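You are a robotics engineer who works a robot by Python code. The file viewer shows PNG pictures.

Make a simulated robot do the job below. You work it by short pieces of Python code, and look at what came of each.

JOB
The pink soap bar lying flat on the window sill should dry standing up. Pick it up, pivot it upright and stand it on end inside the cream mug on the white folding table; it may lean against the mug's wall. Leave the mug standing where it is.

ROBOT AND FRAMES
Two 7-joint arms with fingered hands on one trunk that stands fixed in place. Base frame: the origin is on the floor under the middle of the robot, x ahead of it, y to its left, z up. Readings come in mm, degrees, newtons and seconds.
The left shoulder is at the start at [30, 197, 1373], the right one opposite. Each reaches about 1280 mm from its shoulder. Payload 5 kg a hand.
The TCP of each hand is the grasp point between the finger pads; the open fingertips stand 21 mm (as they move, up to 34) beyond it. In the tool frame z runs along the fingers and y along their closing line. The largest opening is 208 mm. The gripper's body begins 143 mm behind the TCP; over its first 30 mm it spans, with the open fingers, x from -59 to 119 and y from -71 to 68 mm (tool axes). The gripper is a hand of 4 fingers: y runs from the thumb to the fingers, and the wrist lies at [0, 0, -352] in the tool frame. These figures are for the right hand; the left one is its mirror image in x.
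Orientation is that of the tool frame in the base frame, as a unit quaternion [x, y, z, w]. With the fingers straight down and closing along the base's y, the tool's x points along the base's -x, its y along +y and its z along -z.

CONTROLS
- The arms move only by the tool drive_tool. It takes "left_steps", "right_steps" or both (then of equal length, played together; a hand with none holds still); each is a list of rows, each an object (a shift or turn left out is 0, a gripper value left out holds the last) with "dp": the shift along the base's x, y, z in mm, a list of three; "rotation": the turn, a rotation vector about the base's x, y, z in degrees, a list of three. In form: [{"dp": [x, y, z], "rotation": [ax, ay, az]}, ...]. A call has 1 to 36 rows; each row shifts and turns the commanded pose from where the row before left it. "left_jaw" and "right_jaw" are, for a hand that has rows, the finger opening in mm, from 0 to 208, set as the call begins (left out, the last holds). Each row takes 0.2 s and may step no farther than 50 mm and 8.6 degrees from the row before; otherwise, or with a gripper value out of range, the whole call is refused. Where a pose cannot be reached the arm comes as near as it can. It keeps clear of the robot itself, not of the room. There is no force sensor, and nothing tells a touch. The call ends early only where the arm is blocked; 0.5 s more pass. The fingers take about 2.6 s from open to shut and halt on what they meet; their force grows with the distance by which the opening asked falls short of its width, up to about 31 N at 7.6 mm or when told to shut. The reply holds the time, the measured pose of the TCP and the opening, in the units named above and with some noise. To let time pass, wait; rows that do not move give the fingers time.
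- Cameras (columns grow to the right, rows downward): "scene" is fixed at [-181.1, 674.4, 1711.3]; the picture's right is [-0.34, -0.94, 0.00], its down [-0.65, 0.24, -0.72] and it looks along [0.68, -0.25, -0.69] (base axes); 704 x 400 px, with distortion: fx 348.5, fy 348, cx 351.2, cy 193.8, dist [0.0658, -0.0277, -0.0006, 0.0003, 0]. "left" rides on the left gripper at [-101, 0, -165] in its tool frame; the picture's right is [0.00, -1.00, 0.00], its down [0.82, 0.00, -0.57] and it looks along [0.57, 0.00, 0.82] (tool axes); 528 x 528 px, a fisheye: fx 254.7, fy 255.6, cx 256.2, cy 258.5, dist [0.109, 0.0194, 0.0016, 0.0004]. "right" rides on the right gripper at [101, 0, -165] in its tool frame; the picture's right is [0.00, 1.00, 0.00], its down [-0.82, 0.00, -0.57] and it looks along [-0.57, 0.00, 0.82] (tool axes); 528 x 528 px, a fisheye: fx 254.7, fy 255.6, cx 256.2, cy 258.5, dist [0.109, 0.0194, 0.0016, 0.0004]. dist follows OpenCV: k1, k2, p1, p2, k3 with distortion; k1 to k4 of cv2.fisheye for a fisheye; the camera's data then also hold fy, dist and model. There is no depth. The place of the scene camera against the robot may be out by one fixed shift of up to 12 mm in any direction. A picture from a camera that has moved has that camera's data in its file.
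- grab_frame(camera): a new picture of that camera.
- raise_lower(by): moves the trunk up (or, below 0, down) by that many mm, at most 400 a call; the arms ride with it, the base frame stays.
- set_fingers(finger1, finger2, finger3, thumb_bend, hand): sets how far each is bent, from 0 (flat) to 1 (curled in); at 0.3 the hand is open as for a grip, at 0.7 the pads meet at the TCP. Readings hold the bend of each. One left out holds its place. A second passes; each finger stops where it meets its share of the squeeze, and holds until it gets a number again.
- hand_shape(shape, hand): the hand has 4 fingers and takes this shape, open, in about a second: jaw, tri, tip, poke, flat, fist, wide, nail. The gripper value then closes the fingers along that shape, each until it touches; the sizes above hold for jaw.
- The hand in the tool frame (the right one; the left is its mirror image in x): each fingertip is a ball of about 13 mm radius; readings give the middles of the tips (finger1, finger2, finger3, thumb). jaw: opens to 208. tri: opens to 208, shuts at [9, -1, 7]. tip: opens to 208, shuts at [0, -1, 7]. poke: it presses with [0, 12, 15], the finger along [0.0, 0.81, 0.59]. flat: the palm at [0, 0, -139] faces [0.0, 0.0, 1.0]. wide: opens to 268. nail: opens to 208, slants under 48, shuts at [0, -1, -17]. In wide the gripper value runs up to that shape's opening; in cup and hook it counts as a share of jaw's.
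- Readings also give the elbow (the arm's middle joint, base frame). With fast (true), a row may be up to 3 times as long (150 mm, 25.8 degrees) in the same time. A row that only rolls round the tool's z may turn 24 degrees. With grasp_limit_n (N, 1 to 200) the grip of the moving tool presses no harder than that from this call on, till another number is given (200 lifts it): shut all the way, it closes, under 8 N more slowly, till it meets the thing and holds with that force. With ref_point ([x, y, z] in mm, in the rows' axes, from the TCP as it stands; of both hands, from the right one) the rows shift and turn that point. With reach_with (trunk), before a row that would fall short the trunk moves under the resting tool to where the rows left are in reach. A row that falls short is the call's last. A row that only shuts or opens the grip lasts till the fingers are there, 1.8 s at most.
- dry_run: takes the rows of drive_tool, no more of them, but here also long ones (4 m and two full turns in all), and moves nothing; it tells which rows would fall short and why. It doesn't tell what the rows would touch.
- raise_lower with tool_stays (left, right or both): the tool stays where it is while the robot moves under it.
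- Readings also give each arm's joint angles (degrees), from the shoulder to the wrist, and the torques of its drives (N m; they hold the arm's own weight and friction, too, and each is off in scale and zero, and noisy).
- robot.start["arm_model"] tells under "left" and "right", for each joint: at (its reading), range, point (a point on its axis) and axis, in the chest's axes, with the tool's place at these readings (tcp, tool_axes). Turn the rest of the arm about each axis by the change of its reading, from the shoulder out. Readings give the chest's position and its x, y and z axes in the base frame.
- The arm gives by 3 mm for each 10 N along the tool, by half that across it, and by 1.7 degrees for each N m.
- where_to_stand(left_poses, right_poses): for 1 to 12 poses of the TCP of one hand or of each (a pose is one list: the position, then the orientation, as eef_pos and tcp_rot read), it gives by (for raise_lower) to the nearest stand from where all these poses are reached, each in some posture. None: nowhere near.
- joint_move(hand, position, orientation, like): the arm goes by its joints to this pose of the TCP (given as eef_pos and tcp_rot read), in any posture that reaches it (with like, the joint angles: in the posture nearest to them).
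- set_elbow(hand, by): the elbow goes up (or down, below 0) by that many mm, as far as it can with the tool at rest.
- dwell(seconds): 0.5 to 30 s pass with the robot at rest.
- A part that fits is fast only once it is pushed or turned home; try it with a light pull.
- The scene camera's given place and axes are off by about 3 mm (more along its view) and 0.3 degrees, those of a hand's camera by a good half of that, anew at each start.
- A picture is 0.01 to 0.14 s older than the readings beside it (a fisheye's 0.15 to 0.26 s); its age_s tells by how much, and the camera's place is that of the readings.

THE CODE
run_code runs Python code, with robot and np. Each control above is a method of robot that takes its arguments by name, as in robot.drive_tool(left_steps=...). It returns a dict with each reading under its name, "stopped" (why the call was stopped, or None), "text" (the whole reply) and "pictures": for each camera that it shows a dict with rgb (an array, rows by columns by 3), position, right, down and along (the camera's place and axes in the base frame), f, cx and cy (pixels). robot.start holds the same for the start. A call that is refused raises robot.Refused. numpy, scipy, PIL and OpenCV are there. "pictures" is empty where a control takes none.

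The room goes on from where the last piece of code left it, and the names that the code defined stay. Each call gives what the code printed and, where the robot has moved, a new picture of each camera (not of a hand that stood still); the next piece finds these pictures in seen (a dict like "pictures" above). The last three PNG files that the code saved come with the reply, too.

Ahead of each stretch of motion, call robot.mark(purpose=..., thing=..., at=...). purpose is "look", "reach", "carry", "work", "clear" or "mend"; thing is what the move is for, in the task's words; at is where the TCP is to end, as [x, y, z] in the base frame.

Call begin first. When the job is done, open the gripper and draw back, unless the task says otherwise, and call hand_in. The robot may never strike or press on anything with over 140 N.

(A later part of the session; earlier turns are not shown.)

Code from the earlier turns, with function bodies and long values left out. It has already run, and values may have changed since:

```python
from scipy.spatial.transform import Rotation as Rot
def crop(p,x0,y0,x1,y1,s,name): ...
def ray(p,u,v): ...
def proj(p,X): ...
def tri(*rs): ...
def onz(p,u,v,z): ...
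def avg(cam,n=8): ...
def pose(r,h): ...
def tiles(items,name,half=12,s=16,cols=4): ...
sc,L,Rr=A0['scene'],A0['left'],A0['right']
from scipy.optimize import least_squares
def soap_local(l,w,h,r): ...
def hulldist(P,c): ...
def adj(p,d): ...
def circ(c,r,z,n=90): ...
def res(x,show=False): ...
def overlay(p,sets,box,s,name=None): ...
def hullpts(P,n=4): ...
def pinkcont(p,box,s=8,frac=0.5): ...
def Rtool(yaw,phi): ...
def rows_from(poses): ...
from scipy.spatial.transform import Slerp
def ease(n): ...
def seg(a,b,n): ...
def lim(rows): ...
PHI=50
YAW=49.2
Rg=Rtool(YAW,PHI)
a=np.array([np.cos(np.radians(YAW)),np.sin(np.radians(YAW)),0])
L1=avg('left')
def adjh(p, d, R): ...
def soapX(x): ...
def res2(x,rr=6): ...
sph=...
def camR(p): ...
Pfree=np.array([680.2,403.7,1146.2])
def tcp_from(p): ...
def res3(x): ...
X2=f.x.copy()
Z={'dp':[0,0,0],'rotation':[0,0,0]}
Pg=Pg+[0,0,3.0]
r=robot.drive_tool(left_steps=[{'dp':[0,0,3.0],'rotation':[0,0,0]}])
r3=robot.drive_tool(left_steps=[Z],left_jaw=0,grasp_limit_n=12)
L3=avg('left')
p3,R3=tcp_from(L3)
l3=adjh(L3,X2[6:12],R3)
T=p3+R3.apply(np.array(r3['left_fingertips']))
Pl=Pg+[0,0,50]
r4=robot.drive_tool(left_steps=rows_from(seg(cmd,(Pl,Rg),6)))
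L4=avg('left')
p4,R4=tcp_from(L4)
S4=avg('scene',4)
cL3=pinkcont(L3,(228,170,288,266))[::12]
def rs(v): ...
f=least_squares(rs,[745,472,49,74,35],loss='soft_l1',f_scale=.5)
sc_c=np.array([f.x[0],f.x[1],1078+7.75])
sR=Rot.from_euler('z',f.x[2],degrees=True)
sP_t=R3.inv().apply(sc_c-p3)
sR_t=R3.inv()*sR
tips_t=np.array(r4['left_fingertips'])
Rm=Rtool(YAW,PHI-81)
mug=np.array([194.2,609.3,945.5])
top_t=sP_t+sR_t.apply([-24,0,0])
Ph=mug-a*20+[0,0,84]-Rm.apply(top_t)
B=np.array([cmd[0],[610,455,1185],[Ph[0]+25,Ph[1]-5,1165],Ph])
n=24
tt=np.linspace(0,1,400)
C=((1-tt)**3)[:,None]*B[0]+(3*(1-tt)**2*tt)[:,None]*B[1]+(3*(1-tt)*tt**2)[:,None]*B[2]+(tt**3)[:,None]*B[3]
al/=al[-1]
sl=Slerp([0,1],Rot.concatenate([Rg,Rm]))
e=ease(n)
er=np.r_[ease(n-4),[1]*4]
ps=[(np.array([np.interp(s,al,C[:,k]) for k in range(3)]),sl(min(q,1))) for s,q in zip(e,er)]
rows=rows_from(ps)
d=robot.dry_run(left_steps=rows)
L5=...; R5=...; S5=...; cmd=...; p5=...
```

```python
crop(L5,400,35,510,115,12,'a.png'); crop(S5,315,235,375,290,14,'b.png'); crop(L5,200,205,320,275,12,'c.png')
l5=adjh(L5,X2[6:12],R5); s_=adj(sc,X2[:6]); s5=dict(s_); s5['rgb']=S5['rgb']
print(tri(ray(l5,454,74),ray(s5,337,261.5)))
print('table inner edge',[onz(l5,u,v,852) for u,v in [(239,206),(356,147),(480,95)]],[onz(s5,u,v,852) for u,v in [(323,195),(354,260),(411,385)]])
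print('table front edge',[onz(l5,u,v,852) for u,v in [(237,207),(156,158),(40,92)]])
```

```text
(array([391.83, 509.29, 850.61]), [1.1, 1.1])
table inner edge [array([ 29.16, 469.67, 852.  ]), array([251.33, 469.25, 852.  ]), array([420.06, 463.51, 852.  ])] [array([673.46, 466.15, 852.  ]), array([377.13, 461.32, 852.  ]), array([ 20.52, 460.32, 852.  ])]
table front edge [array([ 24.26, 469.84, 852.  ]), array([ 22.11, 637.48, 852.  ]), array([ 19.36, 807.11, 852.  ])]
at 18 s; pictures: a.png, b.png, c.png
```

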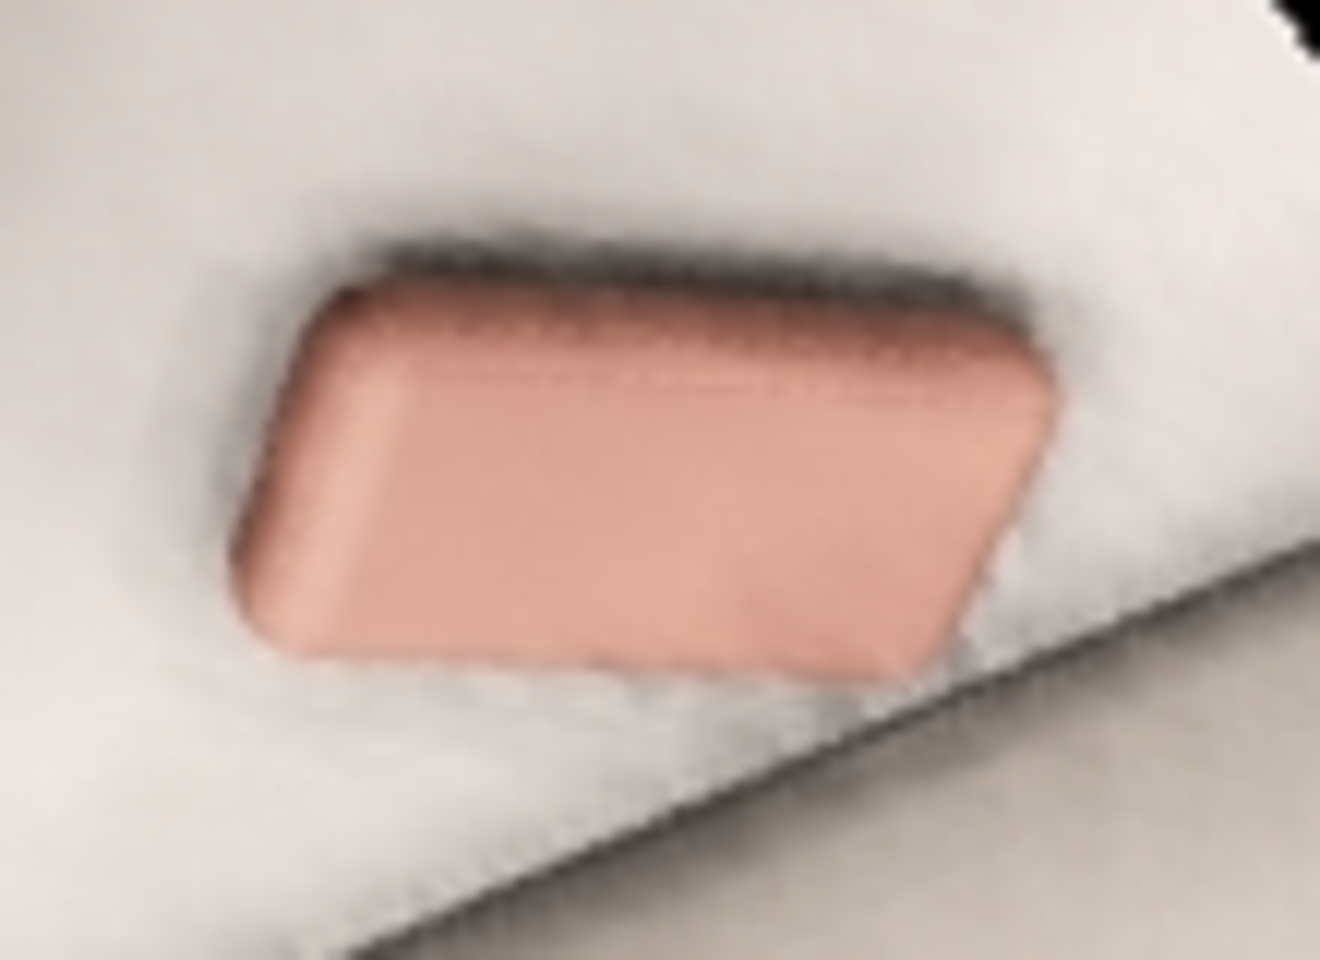

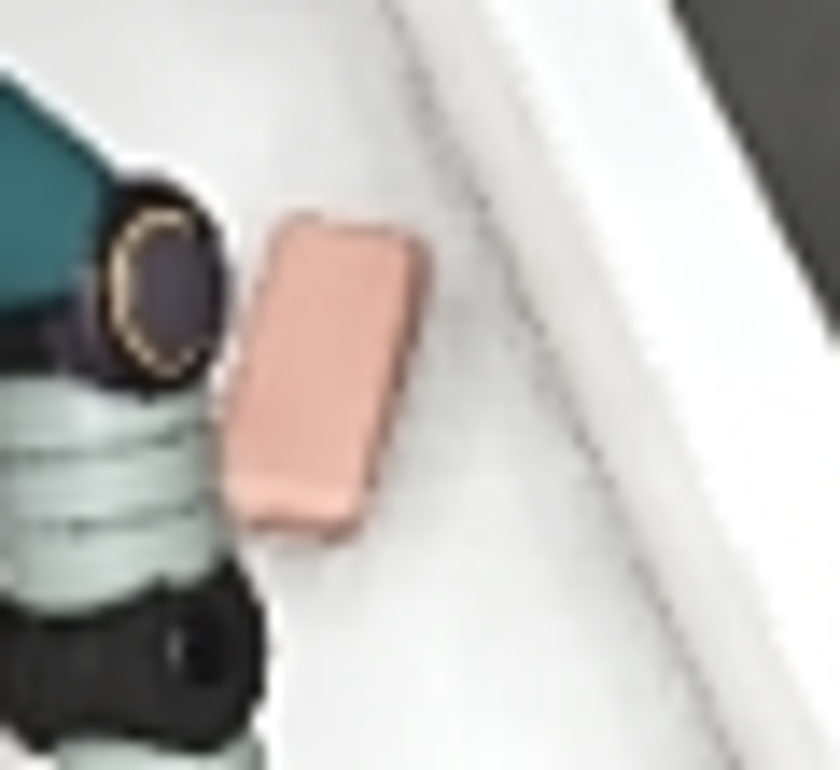

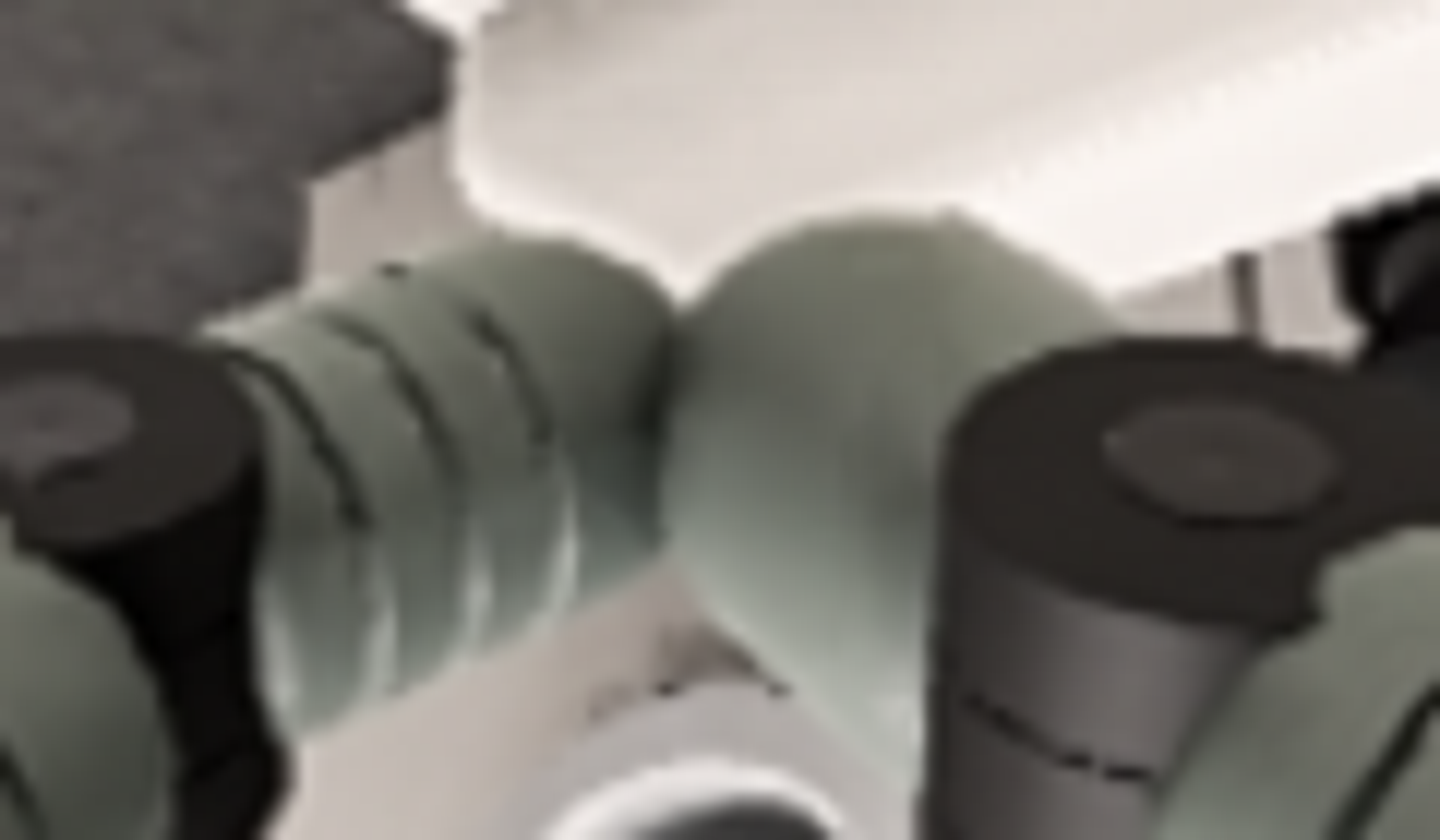

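```python
def edgefit(p,U,rad=2.5,chan=None,sign=0):
    # U: closed or open model polyline; returns the strongest edge along each normal
    a=p['rgb'].astype(np.float32); g=a[...,2] if chan is None else chan(a)
    from scipy.ndimage import map_coordinates
    T=np.gradient(U,axis=0); T/=np.linalg.norm(T,axis=1)[:,None]+1e-9; N=np.stack([T[:,1],-T[:,0]],1); s=np.arange(-rad,rad+.01,.1); out=[]
    for u,n_ in zip(U,N):
        q=u+s[:,None]*n_; v=map_coordinates(g,[q[:,1],q[:,0]],order=3); d=np.gradient(v); d=np.abs(d) if sign==0 else d*sign
        out.append(q[np.argmax(d)])
    return np.array(out)
c5=lambda P:np.array(P)/6-.5+[156,60]
m5=c5([[390,520],[412,455],[470,390],[550,348],[630,336],[720,348],[800,395],[855,460],[873,525],[850,590],[790,648],[710,685],[630,697],[540,686],[460,648],[408,590]])
o5=c5([[367,510],[893,520],[632,316],[632,712]])
b5=c5([[440,120],[480,72],[550,30],[630,16],[700,27],[770,70],[820,135]])
w5=c5([[420,220],[398,350],[835,200],[865,320]])
fl5=c5([[630,376],[580,368],[685,368]])
cL5=np.array([[232,560],[260,455],[300,350],[345,295],[400,277],[600,283],[800,298],[980,318],[1040,350],[1060,400],[1025,495],[970,600],[930,665],[880,683],[700,672],[500,662],[310,657],[255,630]])/12-.5+[400,35]
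cS5=np.array([[290,213],[350,220],[415,232],[432,265],[400,385],[365,510],[345,541],[290,535],[240,526],[223,490],[245,370],[270,250]])/14-.5+[315,235]
eL5=edgefit(L5,np.linspace([246,202.5],[356,147],10),3,sign=0); eL5b=edgefit(L5,np.linspace([432,113],[508,80.5],6),3)
inL5=np.array([[245.5,203],[356,147.5]]); inL5=np.vstack([c5([[540,862],[800,738],[1000,632],[1190,532]]),np.array([[360,945],[800,745],[1300,545]])/12-.5+[400,35]])
inL0=np.array([[351,110],[349,140]])
frL5=edgefit(L5,np.linspace([232,203.5],[157,158.5],6),3); frL0=edgefit(L,np.linspace([200,326],[308,327],6),3)
def linedist(p,U,A,B):
    out=[]
    for u,v in U:
        o,d=ray(p,u,v); n_=np.cross(B-A,d); n_/=np.linalg.norm(n_); out.append((A-o)@n_)
    return np.array(out)
def soapM(cx,cy,z0,yaw,l,w,h,r): return Rot.from_euler('z',yaw,degrees=True).apply(soap_local(l,w,h,r))+[cx,cy,z0+h/2]
def res5(y,show=False):
    x=y[:51]; v=y[51:]
    l5=adj(adjh(L5,x[6:12],R5),v[0:6]); s_=adj(sc,x[:6]); l_=adj(L,x[6:12])
    mx,my,zt,ri,zb,rb=x[26:32]; ro=v[6]
    out=[res3(x),v[0:3]/.8,v[3:6]/.12]
    out+=[hulldist(proj(l5,circ((mx,my),ri,zt-.5)),m5)/.6,hulldist(proj(l5,circ((mx,my),ro,zt-1)),o5)/.6]
    B=np.vstack([circ((mx,my),rb,zb),circ((mx,my),ro,zt-1)]); out+=[hulldist(proj(l5,B),b5)/1.,hulldist(proj(l5,B),w5)/1.5]
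    X=soapM(v[7],v[8],v[9],v[10],v[11],v[12],v[13],5.7); out+=[hulldist(proj(l5,X),cL5)/.6,hulldist(proj(s_,X),cS5)/.6]
    out+=[[(v[11]-73.5)/1,(v[12]-34)/1,(v[13]-15.5)/1.5,(zb-v[9]-2)/2]]
    A,Bq=np.array([v[14],450,v[9]]),np.array([v[15],900,v[9]]); out+=[linedist(l5,frL5,A,Bq)/3,linedist(l_,frL0,A,Bq)/4]
    A,Bq=np.array([0,v[16],v[9]]),np.array([700,v[17],v[9]]); out+=[linedist(l5,inL5,A,Bq)/2.5,linedist(l_,inL0,A,Bq)/2.5]
    if show:
        for o in out: print(np.round(np.sqrt(np.mean(np.square(o))),2),end=' ')
    return np.concatenate(out)
y0=np.r_[X2,np.zeros(6),39,392,509,845,-35,74,34,15.5,20,20,465,465]
f=least_squares(res5,y0); Y=f.x; sd=np.sqrt(np.diag(np.linalg.inv(f.jac.T@f.jac))); res5(Y,True)
print('\nmug',Y[26:32],sd[26:32],'ro',Y[57]); print('soap',Y[58:65],sd[58:65]); print('edges',Y[65:]); print('sill soap',Y[18:26]); print(Y[:6],Y[6:12],Y[51:57])
l5=adj(adjh(L5,Y[6:12],R5),Y[51:57]); s5=adj(S5,Y[:6]); mx,my,zt,ri,zb,rb=Y[26:32]
for rf in [35,33,31]:
    o,d=ray(l5,*fl5[0]); ts=np.linspace(200,400,2001); Q=o+ts[:,None]*d; k=np.where(np.hypot(Q[:,0]-mx,Q[:,1]-my)<rf)[0][-1]; print('floor edge if r=',rf,Q[k])
X=soapM(*Y[58:65],5.7)
overlay(l5,[(proj(l5,np.vstack([circ((mx,my),ri,zt-.5),circ((mx,my),Y[57],zt-1),circ((mx,my),rb,zb)])),'blue'),(hullpts(proj(l5,X)),'blue')],(200,40,510,200),5,'a.png')
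```

```text
0.49 0.32 0.53 0.69 0.62 0.42 0.57 0.58 0.64 0.55 0.09 0.17 0.49 0.91 
mug [195.36 610.3  944.6   35.95 850.01  37.37] [1.31 1.11 1.66 0.23 2.53 0.59] ro 39.59842171398714
soap [389.43 509.83 846.04 -31.06  73.9   34.01  15.96] [1.46 1.37 2.36 0.57 0.65 0.51 0.85]
edges [ 15.95  13.75 461.44 461.01]
sill soap [ 742.49  474.92 1074.96   48.63   74.97   36.68   16.04    6.48]
[-5.99  6.95 -0.33  0.16  0.38 -0.4 ] [ 1.32 -1.13  0.8  -0.18 -0.16  0.06] [-0.3  -0.31 -0.11 -0.08  0.03 -0.07]
floor edge if r= 35 [173.42 583.09 855.94]
floor edge if r= 33 [174.69 584.64 858.68]
floor edge if r= 31 [175.92 586.15 861.34]
at 18 s; pictures: a.png
```

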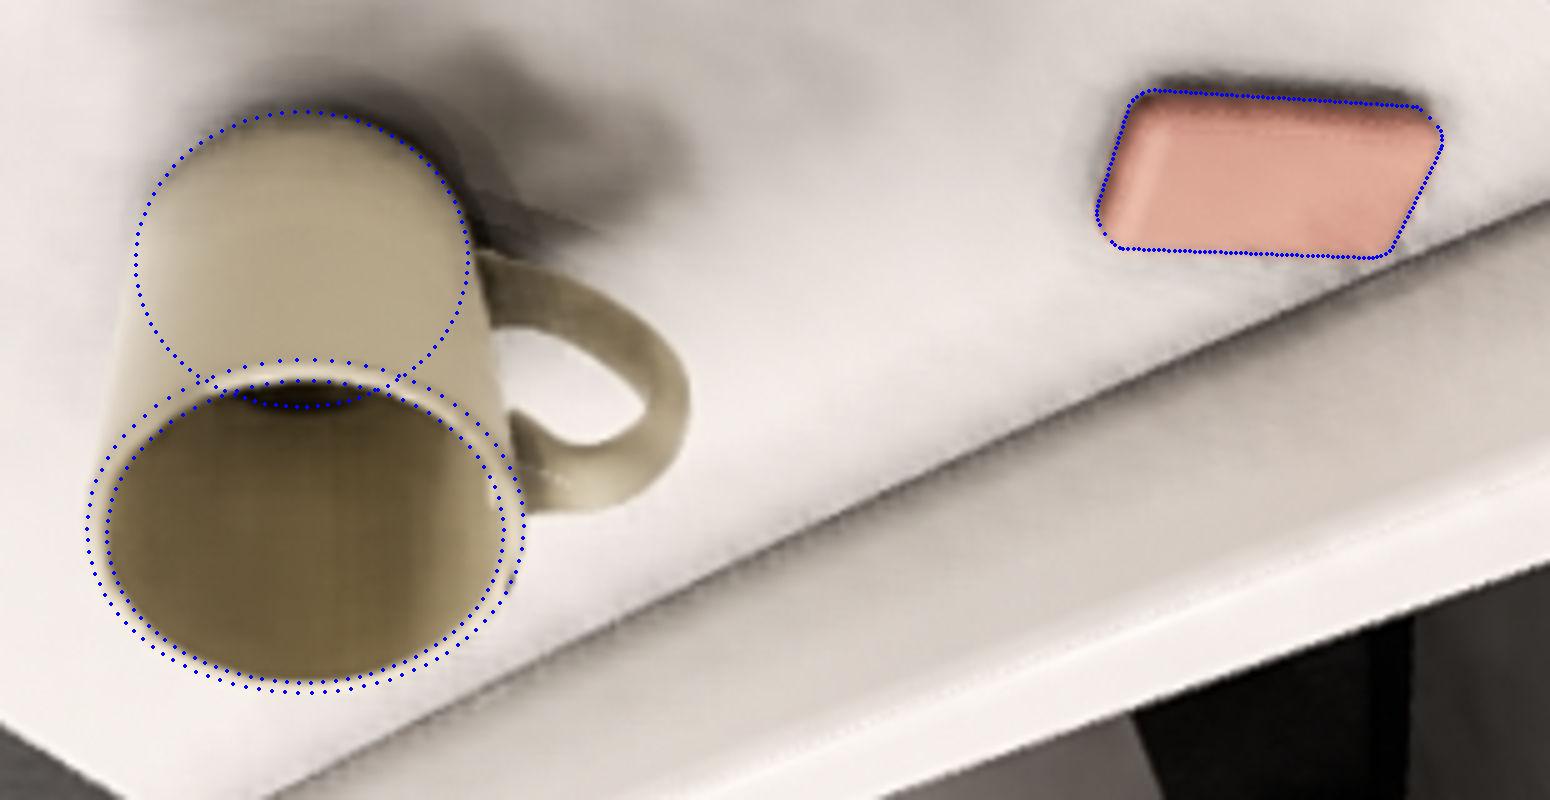

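```python
def on_toolx(p,P,R,u,v,x):
    o,d=ray(p,u,v); o=R.inv().apply(o-P); d=R.inv().apply(d); return o+d*(x-o[0])/d[0]
pL0,RL0=tcp_from(L)
print('208 thumb DIP',on_toolx(L,pL0,RL0,417,247,-18),'MCP',on_toolx(L,pL0,RL0,428,295,-23))
print('208 thumb scene DIP',on_toolx(s_,pL0,RL0,287,104,17),'MCP',on_toolx(s_,pL0,RL0,281.5,86.5,22))
print('66 thumb DIP',on_toolx(L1,Pfree,Rg,345,244,-18),'MCP',on_toolx(L1,Pfree,Rg,415,290,-23),'finger DIP',on_toolx(L1,Pfree,Rg,157,242,-16),'PIP',on_toolx(L1,Pfree,Rg,104,291,-18))
print('0 thumb DIP',on_toolx(L5,p5,R5,301,243,-18),'MCP',on_toolx(L5,p5,R5,377,281,-23),'finger DIP',on_toolx(L5,p5,R5,203,240,-16),'PIP',on_toolx(L5,p5,R5,146,285,-18))
def pushsim(c,yaw,path,cc=26,mu=1.0,rb=15):
    c=np.array(c,float); th=np.radians(yaw); hl,hw,r=37-6,17-6,6
    for q0,q1 in zip(path[:-1],path[1:]):
        R=np.array([[np.cos(th),-np.sin(th)],[np.sin(th),np.cos(th)]]); q=R.T@(q1-c); k=np.clip(q,[-hl,-hw],[hl,hw]); dd=np.linalg.norm(q-k)
        pen=rb+r-0.7-dd
        if pen<=0: continue
        n=(k-q)/dd; t=np.array([-n[1],n[0]]); p=k-n*r; pp=np.array([-p[1],p[0]]); W=np.eye(2)+np.outer(pp,pp)/cc**2
        v=R.T@(q1-q0); v=n*pen+t*(v@t); fz=np.linalg.solve(W,v)
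        if abs(fz@t)>mu*(fz@n): fz=n+t*mu*np.sign(fz@t); fz*=pen/(n@W@fz)
        c+=R@fz; th+=pp@fz/cc**2
    return c,np.degrees(th)
c0=Y[58:60]; yw=Y[61]; ax=np.array([np.cos(np.radians(yw)),np.sin(np.radians(yw))]); wd=np.array([-ax[1],ax[0]])
for off in [14,18,22]:
  for ang in [50,65]:
    st=c0-ax*off-wd*37; en=st+42*np.array([np.cos(np.radians(ang)),np.sin(np.radians(ang))])
    for cc in [22,33]:
        c,y_=pushsim(c0,yw,np.linspace(st,en,200),cc); a2=np.array([np.cos(np.radians(y_)),np.sin(np.radians(y_))]); w2=np.array([-a2[1],a2[0]]); pp=c-a2*25.5
        low=min((c+a2*31+s*w2*11)[1] for s in [-1,1])-6
        print(off,ang,cc,'start',st.round(),'soap',c.round(),round(y_),'pinch',pp.round(),'knuckle gap',round((pp-w2*90)[1]-22-461),'corner gap',round(low-461))
```

```text
208 thumb DIP [ -18.   -108.64  -29.88] MCP [-23.   -83.83 -81.93]
208 thumb scene DIP [  17.   -101.36  -30.55] MCP [ 22.   -93.97 -78.76]
66 thumb DIP [-18.   -56.76 -27.68] MCP [-23.   -78.34 -78.02] finger DIP [-16.    66.2  -22.93] PIP [-18.    78.57 -74.19]
0 thumb DIP [-18.  -28.  -27.1] MCP [-23.   -60.18 -70.61] finger DIP [-16.    35.18 -20.61] PIP [-18.    56.78 -68.55]
14 50 22 start [358. 485.] soap [415. 529.] -57 pinch [401. 550.] knuckle gap 18 corner gap 30
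14 50 33 start [358. 485.] soap [414. 533.] -46 pinch [397. 551.] knuckle gap 5 corner gap 36
14 65 22 start [358. 485.] soap [407. 530.] -69 pinch [398. 554.] knuckle gap 39 corner gap 30
14 65 33 start [358. 485.] soap [407. 535.] -53 pinch [391. 555.] knuckle gap 19 corner gap 36
18 50 22 start [355. 487.] soap [414. 525.] -64 pinch [403. 548.] knuckle gap 25 corner gap 26
18 50 33 start [355. 487.] soap [414. 530.] -50 pinch [398. 550.] knuckle gap 9 corner gap 32
18 65 22 start [355. 487.] soap [405. 527.] -73 pinch [398. 551.] knuckle gap 42 corner gap 27
18 65 33 start [355. 487.] soap [406. 532.] -57 pinch [392. 554.] knuckle gap 21 corner gap 33
22 50 22 start [351. 489.] soap [412. 522.] -68 pinch [403. 546.] knuckle gap 30 corner gap 22
22 50 33 start [351. 489.] soap [413. 528.] -54 pinch [398. 548.] knuckle gap 12 corner gap 29
22 65 22 start [351. 489.] soap [402. 524.] -75 pinch [396. 549.] knuckle gap 43 corner gap 24
22 65 33 start [351. 489.] soap [404. 530.] -59 pinch [391. 552.] knuckle gap 23 corner gap 31
at 18 s; pictures: none, as the robot has not moved
```

```python
def trap(n,k=4):
    v=np.minimum(np.minimum(np.arange(1,n+1),np.arange(n,0,-1)),k+0.0); return np.r_[0,np.cumsum(v)]/v.sum()
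def curve(B,s):
    from scipy.special import comb
    B=np.array(B,float); m=len(B)-1; tt=np.linspace(0,1,600)
    C=sum((comb(m,i)*(1-tt)**(m-i)*tt**i)[:,None]*B[i] for i in range(m+1))
    al=np.r_[0,np.cumsum(np.linalg.norm(np.diff(C,axis=0),axis=1))]; al/=al[-1]
    return np.array([[np.interp(q,al,C[:,k]) for k in range(3)] for q in s])
def ctrue():
    pass
Rv=Rtool(-67,0); yv=Rv.apply([0,1,0])
st=c0-ax*22-wd*36.5
Pv=np.r_[st,0]+yv*90; Pv[2]=915; print(st,Pv)
n=23; pos=curve([cmd[0],[330,560,1055],[Pv[0],Pv[1],1075],[Pv[0],Pv[1],1010],Pv],ease(n))
sl=Slerp([0,1],Rot.concatenate([cmd[1],Rv])); er=np.r_[trap(17,3),[1]*6]
ps=[(p,sl(min(q,1))) for p,q in zip(pos,er)]; rows=rows_from(ps); print(lim(rows))
tp=np.array([[-37,162,-18],[0,95,11],[37,162,-18],[0,-97,9]])
for p,R in ps[::2]: print(p.round(),(p+R.apply(tp)).round().tolist())
d=robot.dry_run(left_steps=rows); print(d['text'])
if 'every row is in reach' in d['text'] and lim(rows)[1]<8.6:
    robot.mark(purpose='mend',thing='pink soap bar',at=Pv.round().tolist())
    r=robot.hand_shape(shape='nail',hand='left'); print(r['left_fingertips'],r['left_bend'])
    r6=robot.drive_tool(left_steps=rows,left_jaw=150); print(r6['text']); cmd=(Pv,Rv)
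    L6=avg('left'); S6=avg('scene'); p6,R6=tcp_from(L6); print(p6,p6-Pv,np.degrees((Rv.inv()*R6).as_rotvec()))
    crop(L6,230,100,430,300,6,'a.png'); crop(S6,270,160,390,300,8,'b.png')
```

```text
[351.76 489.91] [434.6  525.08 915.  ]
(np.float64(24.744654819637923), np.float64(7.918421356788673))
[ 185.  605. 1037.] [[89.0, 742.0, 1033.0], [109.0, 662.0, 1027.0], [48.0, 694.0, 1071.0], [255.0, 538.0, 1029.0]]
[ 191.  603. 1037.] [[114.0, 751.0, 1029.0], [124.0, 670.0, 1025.0], [65.0, 709.0, 1066.0], [253.0, 527.0, 1033.0]]
[ 210.  597. 1040.] [[175.0, 760.0, 1025.0], [164.0, 679.0, 1021.0], [114.0, 733.0, 1057.0], [250.0, 508.0, 1041.0]]
[ 239.  588. 1044.] [[250.0, 754.0, 1025.0], [218.0, 678.0, 1021.0], [181.0, 744.0, 1052.0], [254.0, 492.0, 1048.0]]
[ 278.  576. 1048.] [[332.0, 733.0, 1030.0], [283.0, 668.0, 1023.0], [262.0, 742.0, 1051.0], [267.0, 479.0, 1054.0]]
[ 322.  562. 1051.] [[417.0, 699.0, 1038.0], [353.0, 649.0, 1027.0], [350.0, 726.0, 1053.0], [286.0, 471.0, 1056.0]]
[ 369.  547. 1049.] [[497.0, 654.0, 1043.0], [423.0, 622.0, 1027.0], [438.0, 699.0, 1052.0], [310.0, 469.0, 1051.0]]
[ 410.  533. 1030.] [[562.0, 604.0, 1035.0], [484.0, 592.0, 1012.0], [516.0, 662.0, 1039.0], [334.0, 473.0, 1027.0]]
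[430. 527. 991.] [[592.0, 563.0, 1007.0], [515.0, 568.0, 979.0], [560.0, 630.0, 1008.0], [342.0, 485.0, 984.0]]
[434. 525. 956.] [[598.0, 555.0, 974.0], [521.0, 562.0, 945.0], [569.0, 623.0, 974.0], [345.0, 487.0, 947.0]]
[435. 525. 930.] [[598.0, 554.0, 948.0], [522.0, 562.0, 919.0], [569.0, 622.0, 948.0], [345.0, 487.0, 921.0]]
[435. 525. 917.] [[598.0, 554.0, 935.0], [522.0, 562.0, 906.0], [569.0, 622.0, 935.0], [345.0, 487.0, 908.0]]
every row is in reach
left fingertips at the last pose, as now bent (base frame): [[570.0, 542.0, 913.0], [442.0, 529.0, 907.0], [541.0, 611.0, 912.0], [421.0, 520.0, 910.0]]
[[-36.7, 162.5, -17.3], [0.0, 108.0, 12.3], [37.3, 163.7, -19.1], [0.3, -113.5, 8.8]] [0.01, 0.33, 0.0, 0.33]
t: 23.6
left_eef_pos: [433.1, 526.2, 914.3]
left_tcp_rot: [0.551, 0.835, 0.0, 0.001]
left_grip_width: 149.6
left_shape: nail
left_bend: [0.0, 0.41, 0.0, 0.41]
left_fingertips: [[-36.8, 163.6, -19.8], [0.7, 86.1, 8.5], [37.6, 164.2, -20.6], [-0.3, -90.8, 6.7]]
left_joint angles: [22.3, 32.8, -21.9, 121.6, -14.3, 14.6, -3.1]
left_joint torques: [-11.98, -36.95, 2.54, -5.84, 0.46, -0.46, 0.12]
left_elbow: [294.1, 446.4, 1685.8]
right_eef_pos: [652.3, 0.0, 1264.5]
right_tcp_rot: [0.0, 1.0, -0.001, -0.001]
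right_grip_width: 207.8
right_shape: jaw
right_bend: [0.3, 0.3, 0.3, 0.3]
right_fingertips: [[37.5, 116.3, 8.8], [0.0, 116.4, 9.7], [-37.3, 116.4, 8.9], [-0.4, -119.3, 6.2]]
right_joint angles: [-35.7, 32.5, -17.2, 93.7, -10.9, 62.5, -63.8]
right_joint torques: [-14.9, -36.02, 2.94, -19.22, 0.45, -0.12, -0.89]
right_elbow: [274.3, -178.4, 1787.3]
left joints allow a turn about the tool's z of: [220.0, -250.0]
trunk travel left (down, up): [-225.0, 265.0]
chest position: [4.9, 2.9, 1370.9]
chest axes: [[1.0, 0.0, -0.0035], [0.0, 1.0, -0.0019], [0.0035, 0.0019, 1.0]]
[431.61 526.68 915.56] [-2.99  1.61  0.56] [-0.06 -0.01 -0.06]
at 24 s; pictures: scene, left, a.png, b.png
```

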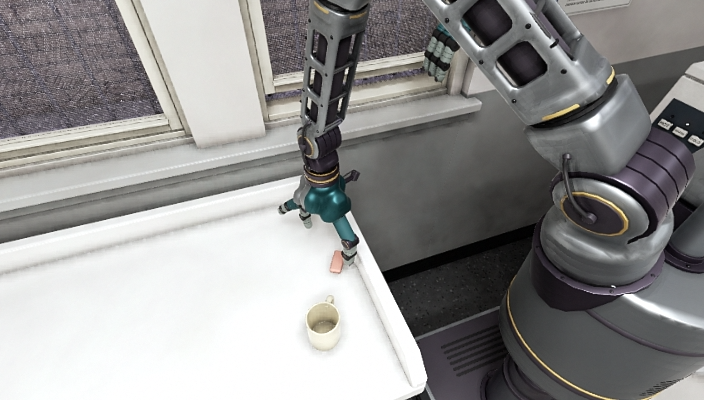

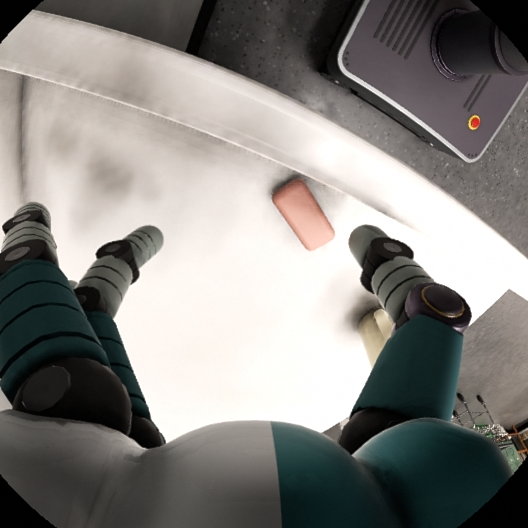

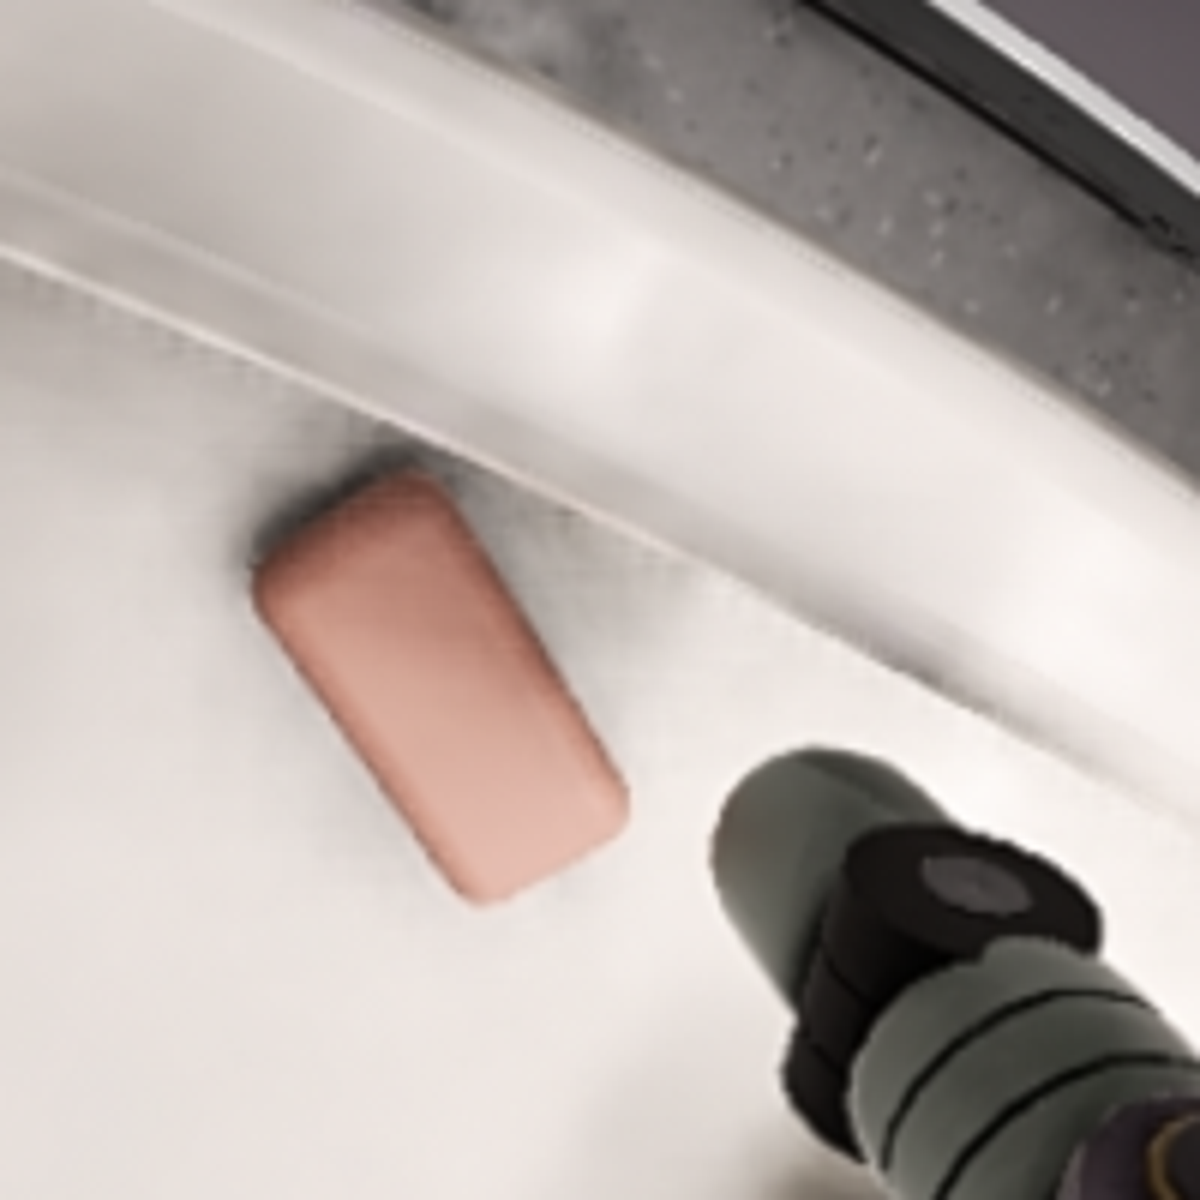

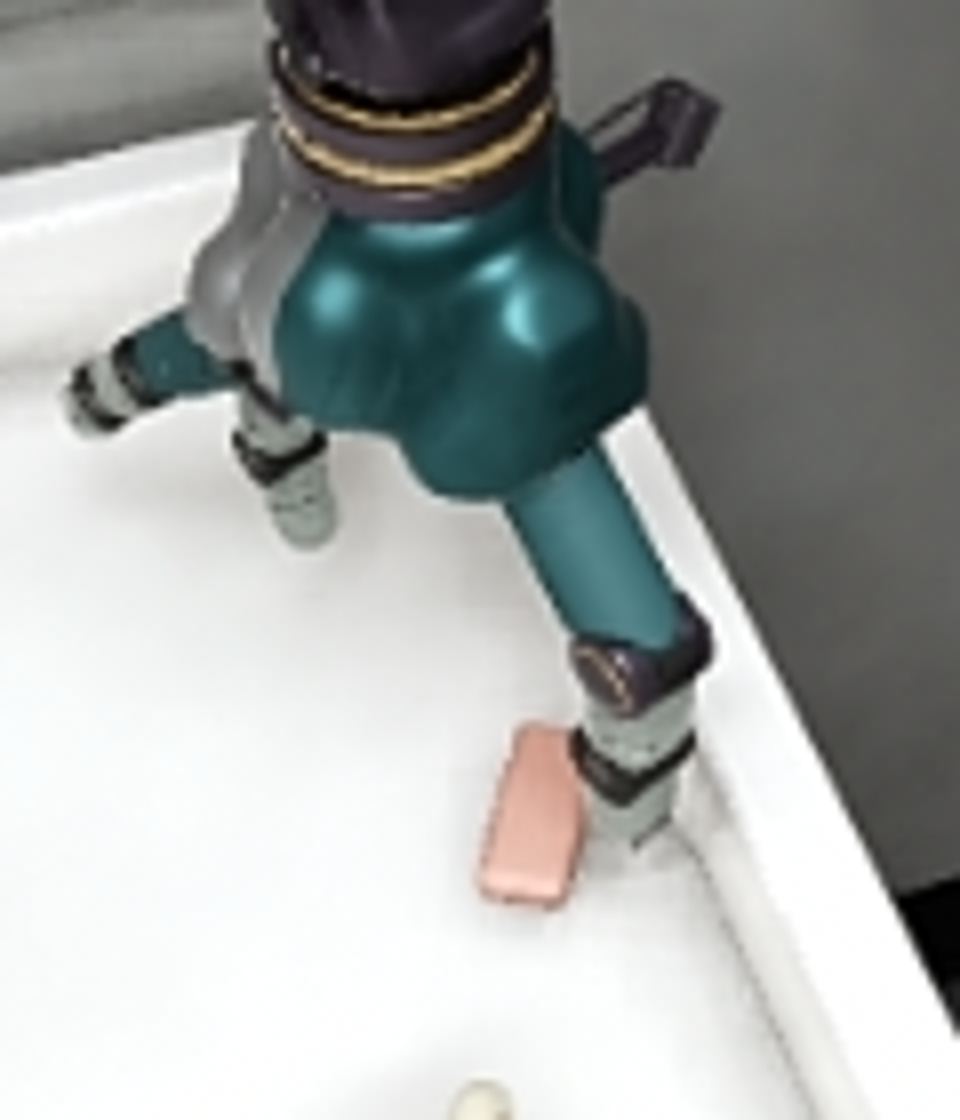

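```python
c6=lambda P:np.array(P)/6-.5+[230,100]
cL6=c6([[252,590],[262,565],[320,520],[380,478],[415,468],[440,485],[500,580],[560,680],[620,775],[629,805],[618,830],[560,866],[500,903],[478,906],[458,890],[390,795],[320,700],[262,615]])
wl6=c6([[0,243],[200,331],[400,422],[600,518],[800,618]])
def res6(y,show=False):
    v=y[51:69]; w=y[69:]
    l6=adj(adjh(L6,y[6:12],R6),w[0:6]); X=soapM(v[7],v[8],v[9],v[10],v[11],v[12],v[13],5.7)
    out=[res5(y[:69]),w[0:3]/.8,w[3:6]/.12,hulldist(proj(l6,X),cL6)/.6]
    if show: print([round(float(np.sqrt(np.mean(np.square(o)))),2) for o in out])
    return np.concatenate(out)
f=least_squares(res6,np.r_[Y,np.zeros(6)]); Y6=f.x; sd=np.sqrt(np.diag(np.linalg.inv(f.jac.T@f.jac))); res6(Y6,True)
print('mug',Y6[26:32],sd[26:32]); print('soap',Y6[58:65],sd[58:65]); print('edges',Y6[65:69]); print(Y6[6:12],Y6[69:])
l6=adj(adjh(L6,Y6[6:12],R6),Y6[69:75]); print(l6['position'],l6['position']-R6.apply([-101,0,-165]))
print('wall foot',[onz(l6,u,v,Y6[60]) for u,v in wl6]); print('wall top',[onz(l6,u,v,926) for u,v in c6([[0,160],[400,345]])],[onz(l6,u,v,926) for u,v in c6([[340,0],[800,240],[1190,490]])])
print('thumb DIP',on_toolx(L6,p6,R6,*c6([975,885]),-19),'MCP',on_toolx(L6,p6,R6,442,300,-24))
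s6=adj(S6,Y6[:6]); T=p6+R6.apply(np.array(r6['left_fingertips'])); print(T)
X=soapM(*Y6[58:65],5.7)
overlay(s6,[(hullpts(proj(s6,X)),'blue')]+[(hullpts(proj(s6,T[i]+rr*sph)),'red') for i,rr in [(1,13),(2,13),(3,15)]],(270,195,370,285),12,'a.png')
```

```text
[0.51, 0.44, 0.22, 0.53]
mug [193.89 611.13 944.96  35.93 850.83  37.33] [0.97 0.93 1.55 0.22 2.2  0.59]
soap [387.03 511.13 847.1  -30.98  73.31  33.83  15.98] [0.78 0.74 1.71 0.38 0.53 0.34 0.76]
edges [ 14.6   12.72 462.7  462.44]
[ 1.39 -0.18  0.67 -0.17 -0.04  0.05] [ 0.58  0.09  0.15  0.01 -0.04 -0.02]
[ 472.46  432.74 1079.72] [433.1  525.71 914.7 ]
wall foot [array([479.45, 475.03, 847.1 ]), array([447.34, 475.53, 847.1 ]), array([413.64, 475.7 , 847.1 ]), array([377.15, 475.77, 847.1 ]), array([336.52, 475.56, 847.1 ])]
wall top [array([479.91, 453.36, 926.  ]), array([437.19, 454.12, 926.  ])] [array([456.79, 427.46, 926.  ]), array([405.82, 426.91, 926.  ]), array([348.79, 426.83, 926.  ])]
thumb DIP [-19.   -87.9  -32.05] MCP [-24.   -88.74 -86.83]
[[596.53 556.89 935.56]
 [510.56 561.05 907.16]
 [567.94 625.58 936.34]
 [348.18 490.85 908.76]]
at 24 s; pictures: a.png
```

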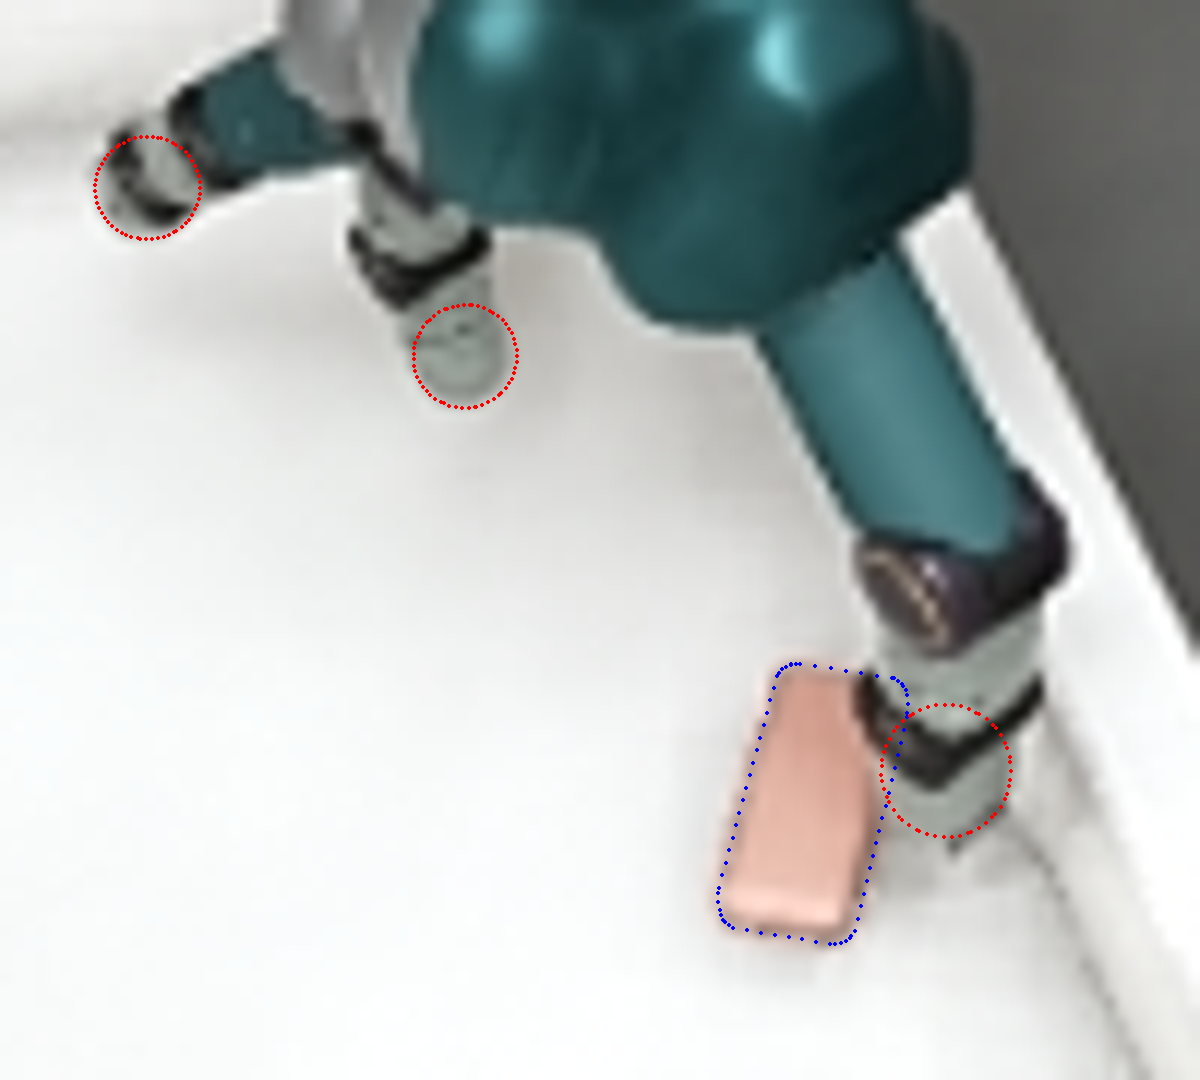

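```python
cur=(np.array([433.1,525.8,914.8]),Rv)
Pa=np.array([433.1,526.7,873.2]); Pb=Pa+45*np.array([np.cos(np.radians(65)),np.sin(np.radians(65)),0])
ps=seg(cur,(Pa,Rv),5)+seg((Pa,Rv),(Pb,Rv),7)[1:]
rows=rows_from(ps); d=robot.dry_run(left_steps=rows); print(d['text'])
if 'every row is in reach' in d['text']:
    robot.mark(purpose='mend',thing='pink soap bar',at=Pb.round().tolist())
    r7=robot.drive_tool(left_steps=rows); print(r7['text']); cmd=(Pb,Rv)
    L7=avg('left'); S7=avg('scene'); p7,R7=tcp_from(L7); print(p7,p7-Pb,np.degrees((Rv.inv()*R7).as_rotvec()))
    crop(L7,250,130,410,290,8,'a.png'); crop(S7,290,215,370,295,12,'b.png')
```

```text
every row is in reach
left fingertips at the last pose, as now bent (base frame): [[618.0, 597.0, 894.0], [533.0, 601.0, 865.0], [589.0, 665.0, 894.0], [369.0, 531.0, 867.0]]
t: 26.3
left_eef_pos: [453.0, 567.6, 873.7]
left_tcp_rot: [0.551, 0.835, -0.001, 0.0]
left_grip_width: 149.6
left_shape: nail
left_bend: [0.0, 0.41, 0.0, 0.41]
left_fingertips: [[-36.8, 163.6, -19.8], [0.4, 87.7, 9.6], [37.6, 164.2, -20.6], [-0.3, -90.8, 6.7]]
left_joint angles: [28.9, 38.4, -18.0, 113.8, -13.6, 15.8, -6.1]
left_joint torques: [-13.36, -42.03, 1.78, -6.17, 0.34, -0.45, 0.23]
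left_elbow: [312.7, 476.8, 1642.1]
right_eef_pos: [652.3, 0.0, 1264.5]
right_tcp_rot: [0.0, 1.0, -0.001, -0.001]
right_grip_width: 207.8
right_shape: jaw
right_bend: [0.3, 0.3, 0.3, 0.3]
right_fingertips: [[37.5, 116.3, 8.8], [0.0, 116.4, 9.7], [-37.3, 116.4, 8.9], [-0.4, -119.3, 6.2]]
right_joint angles: [-35.7, 32.5, -17.2, 93.8, -10.9, 62.5, -63.8]
right_joint torques: [-12.45, -36.11, 2.19, -16.84, 0.31, 0.03, -0.86]
right_elbow: [272.9, -177.2, 1784.6]
left joints allow a turn about the tool's z of: [210.0, -250.0]
trunk travel left (down, up): [-225.0, 265.0]
chest position: [5.0, 3.2, 1370.9]
chest axes: [[1.0, 0.0, -0.0036], [0.0, 1.0, -0.0021], [0.0036, 0.0021, 1.0]]
[452.04 568.67 873.25] [-0.08  1.18  0.05] [ 0.03 -0.08 -0.12]
at 26 s; pictures: scene, left, a.png, b.png
```

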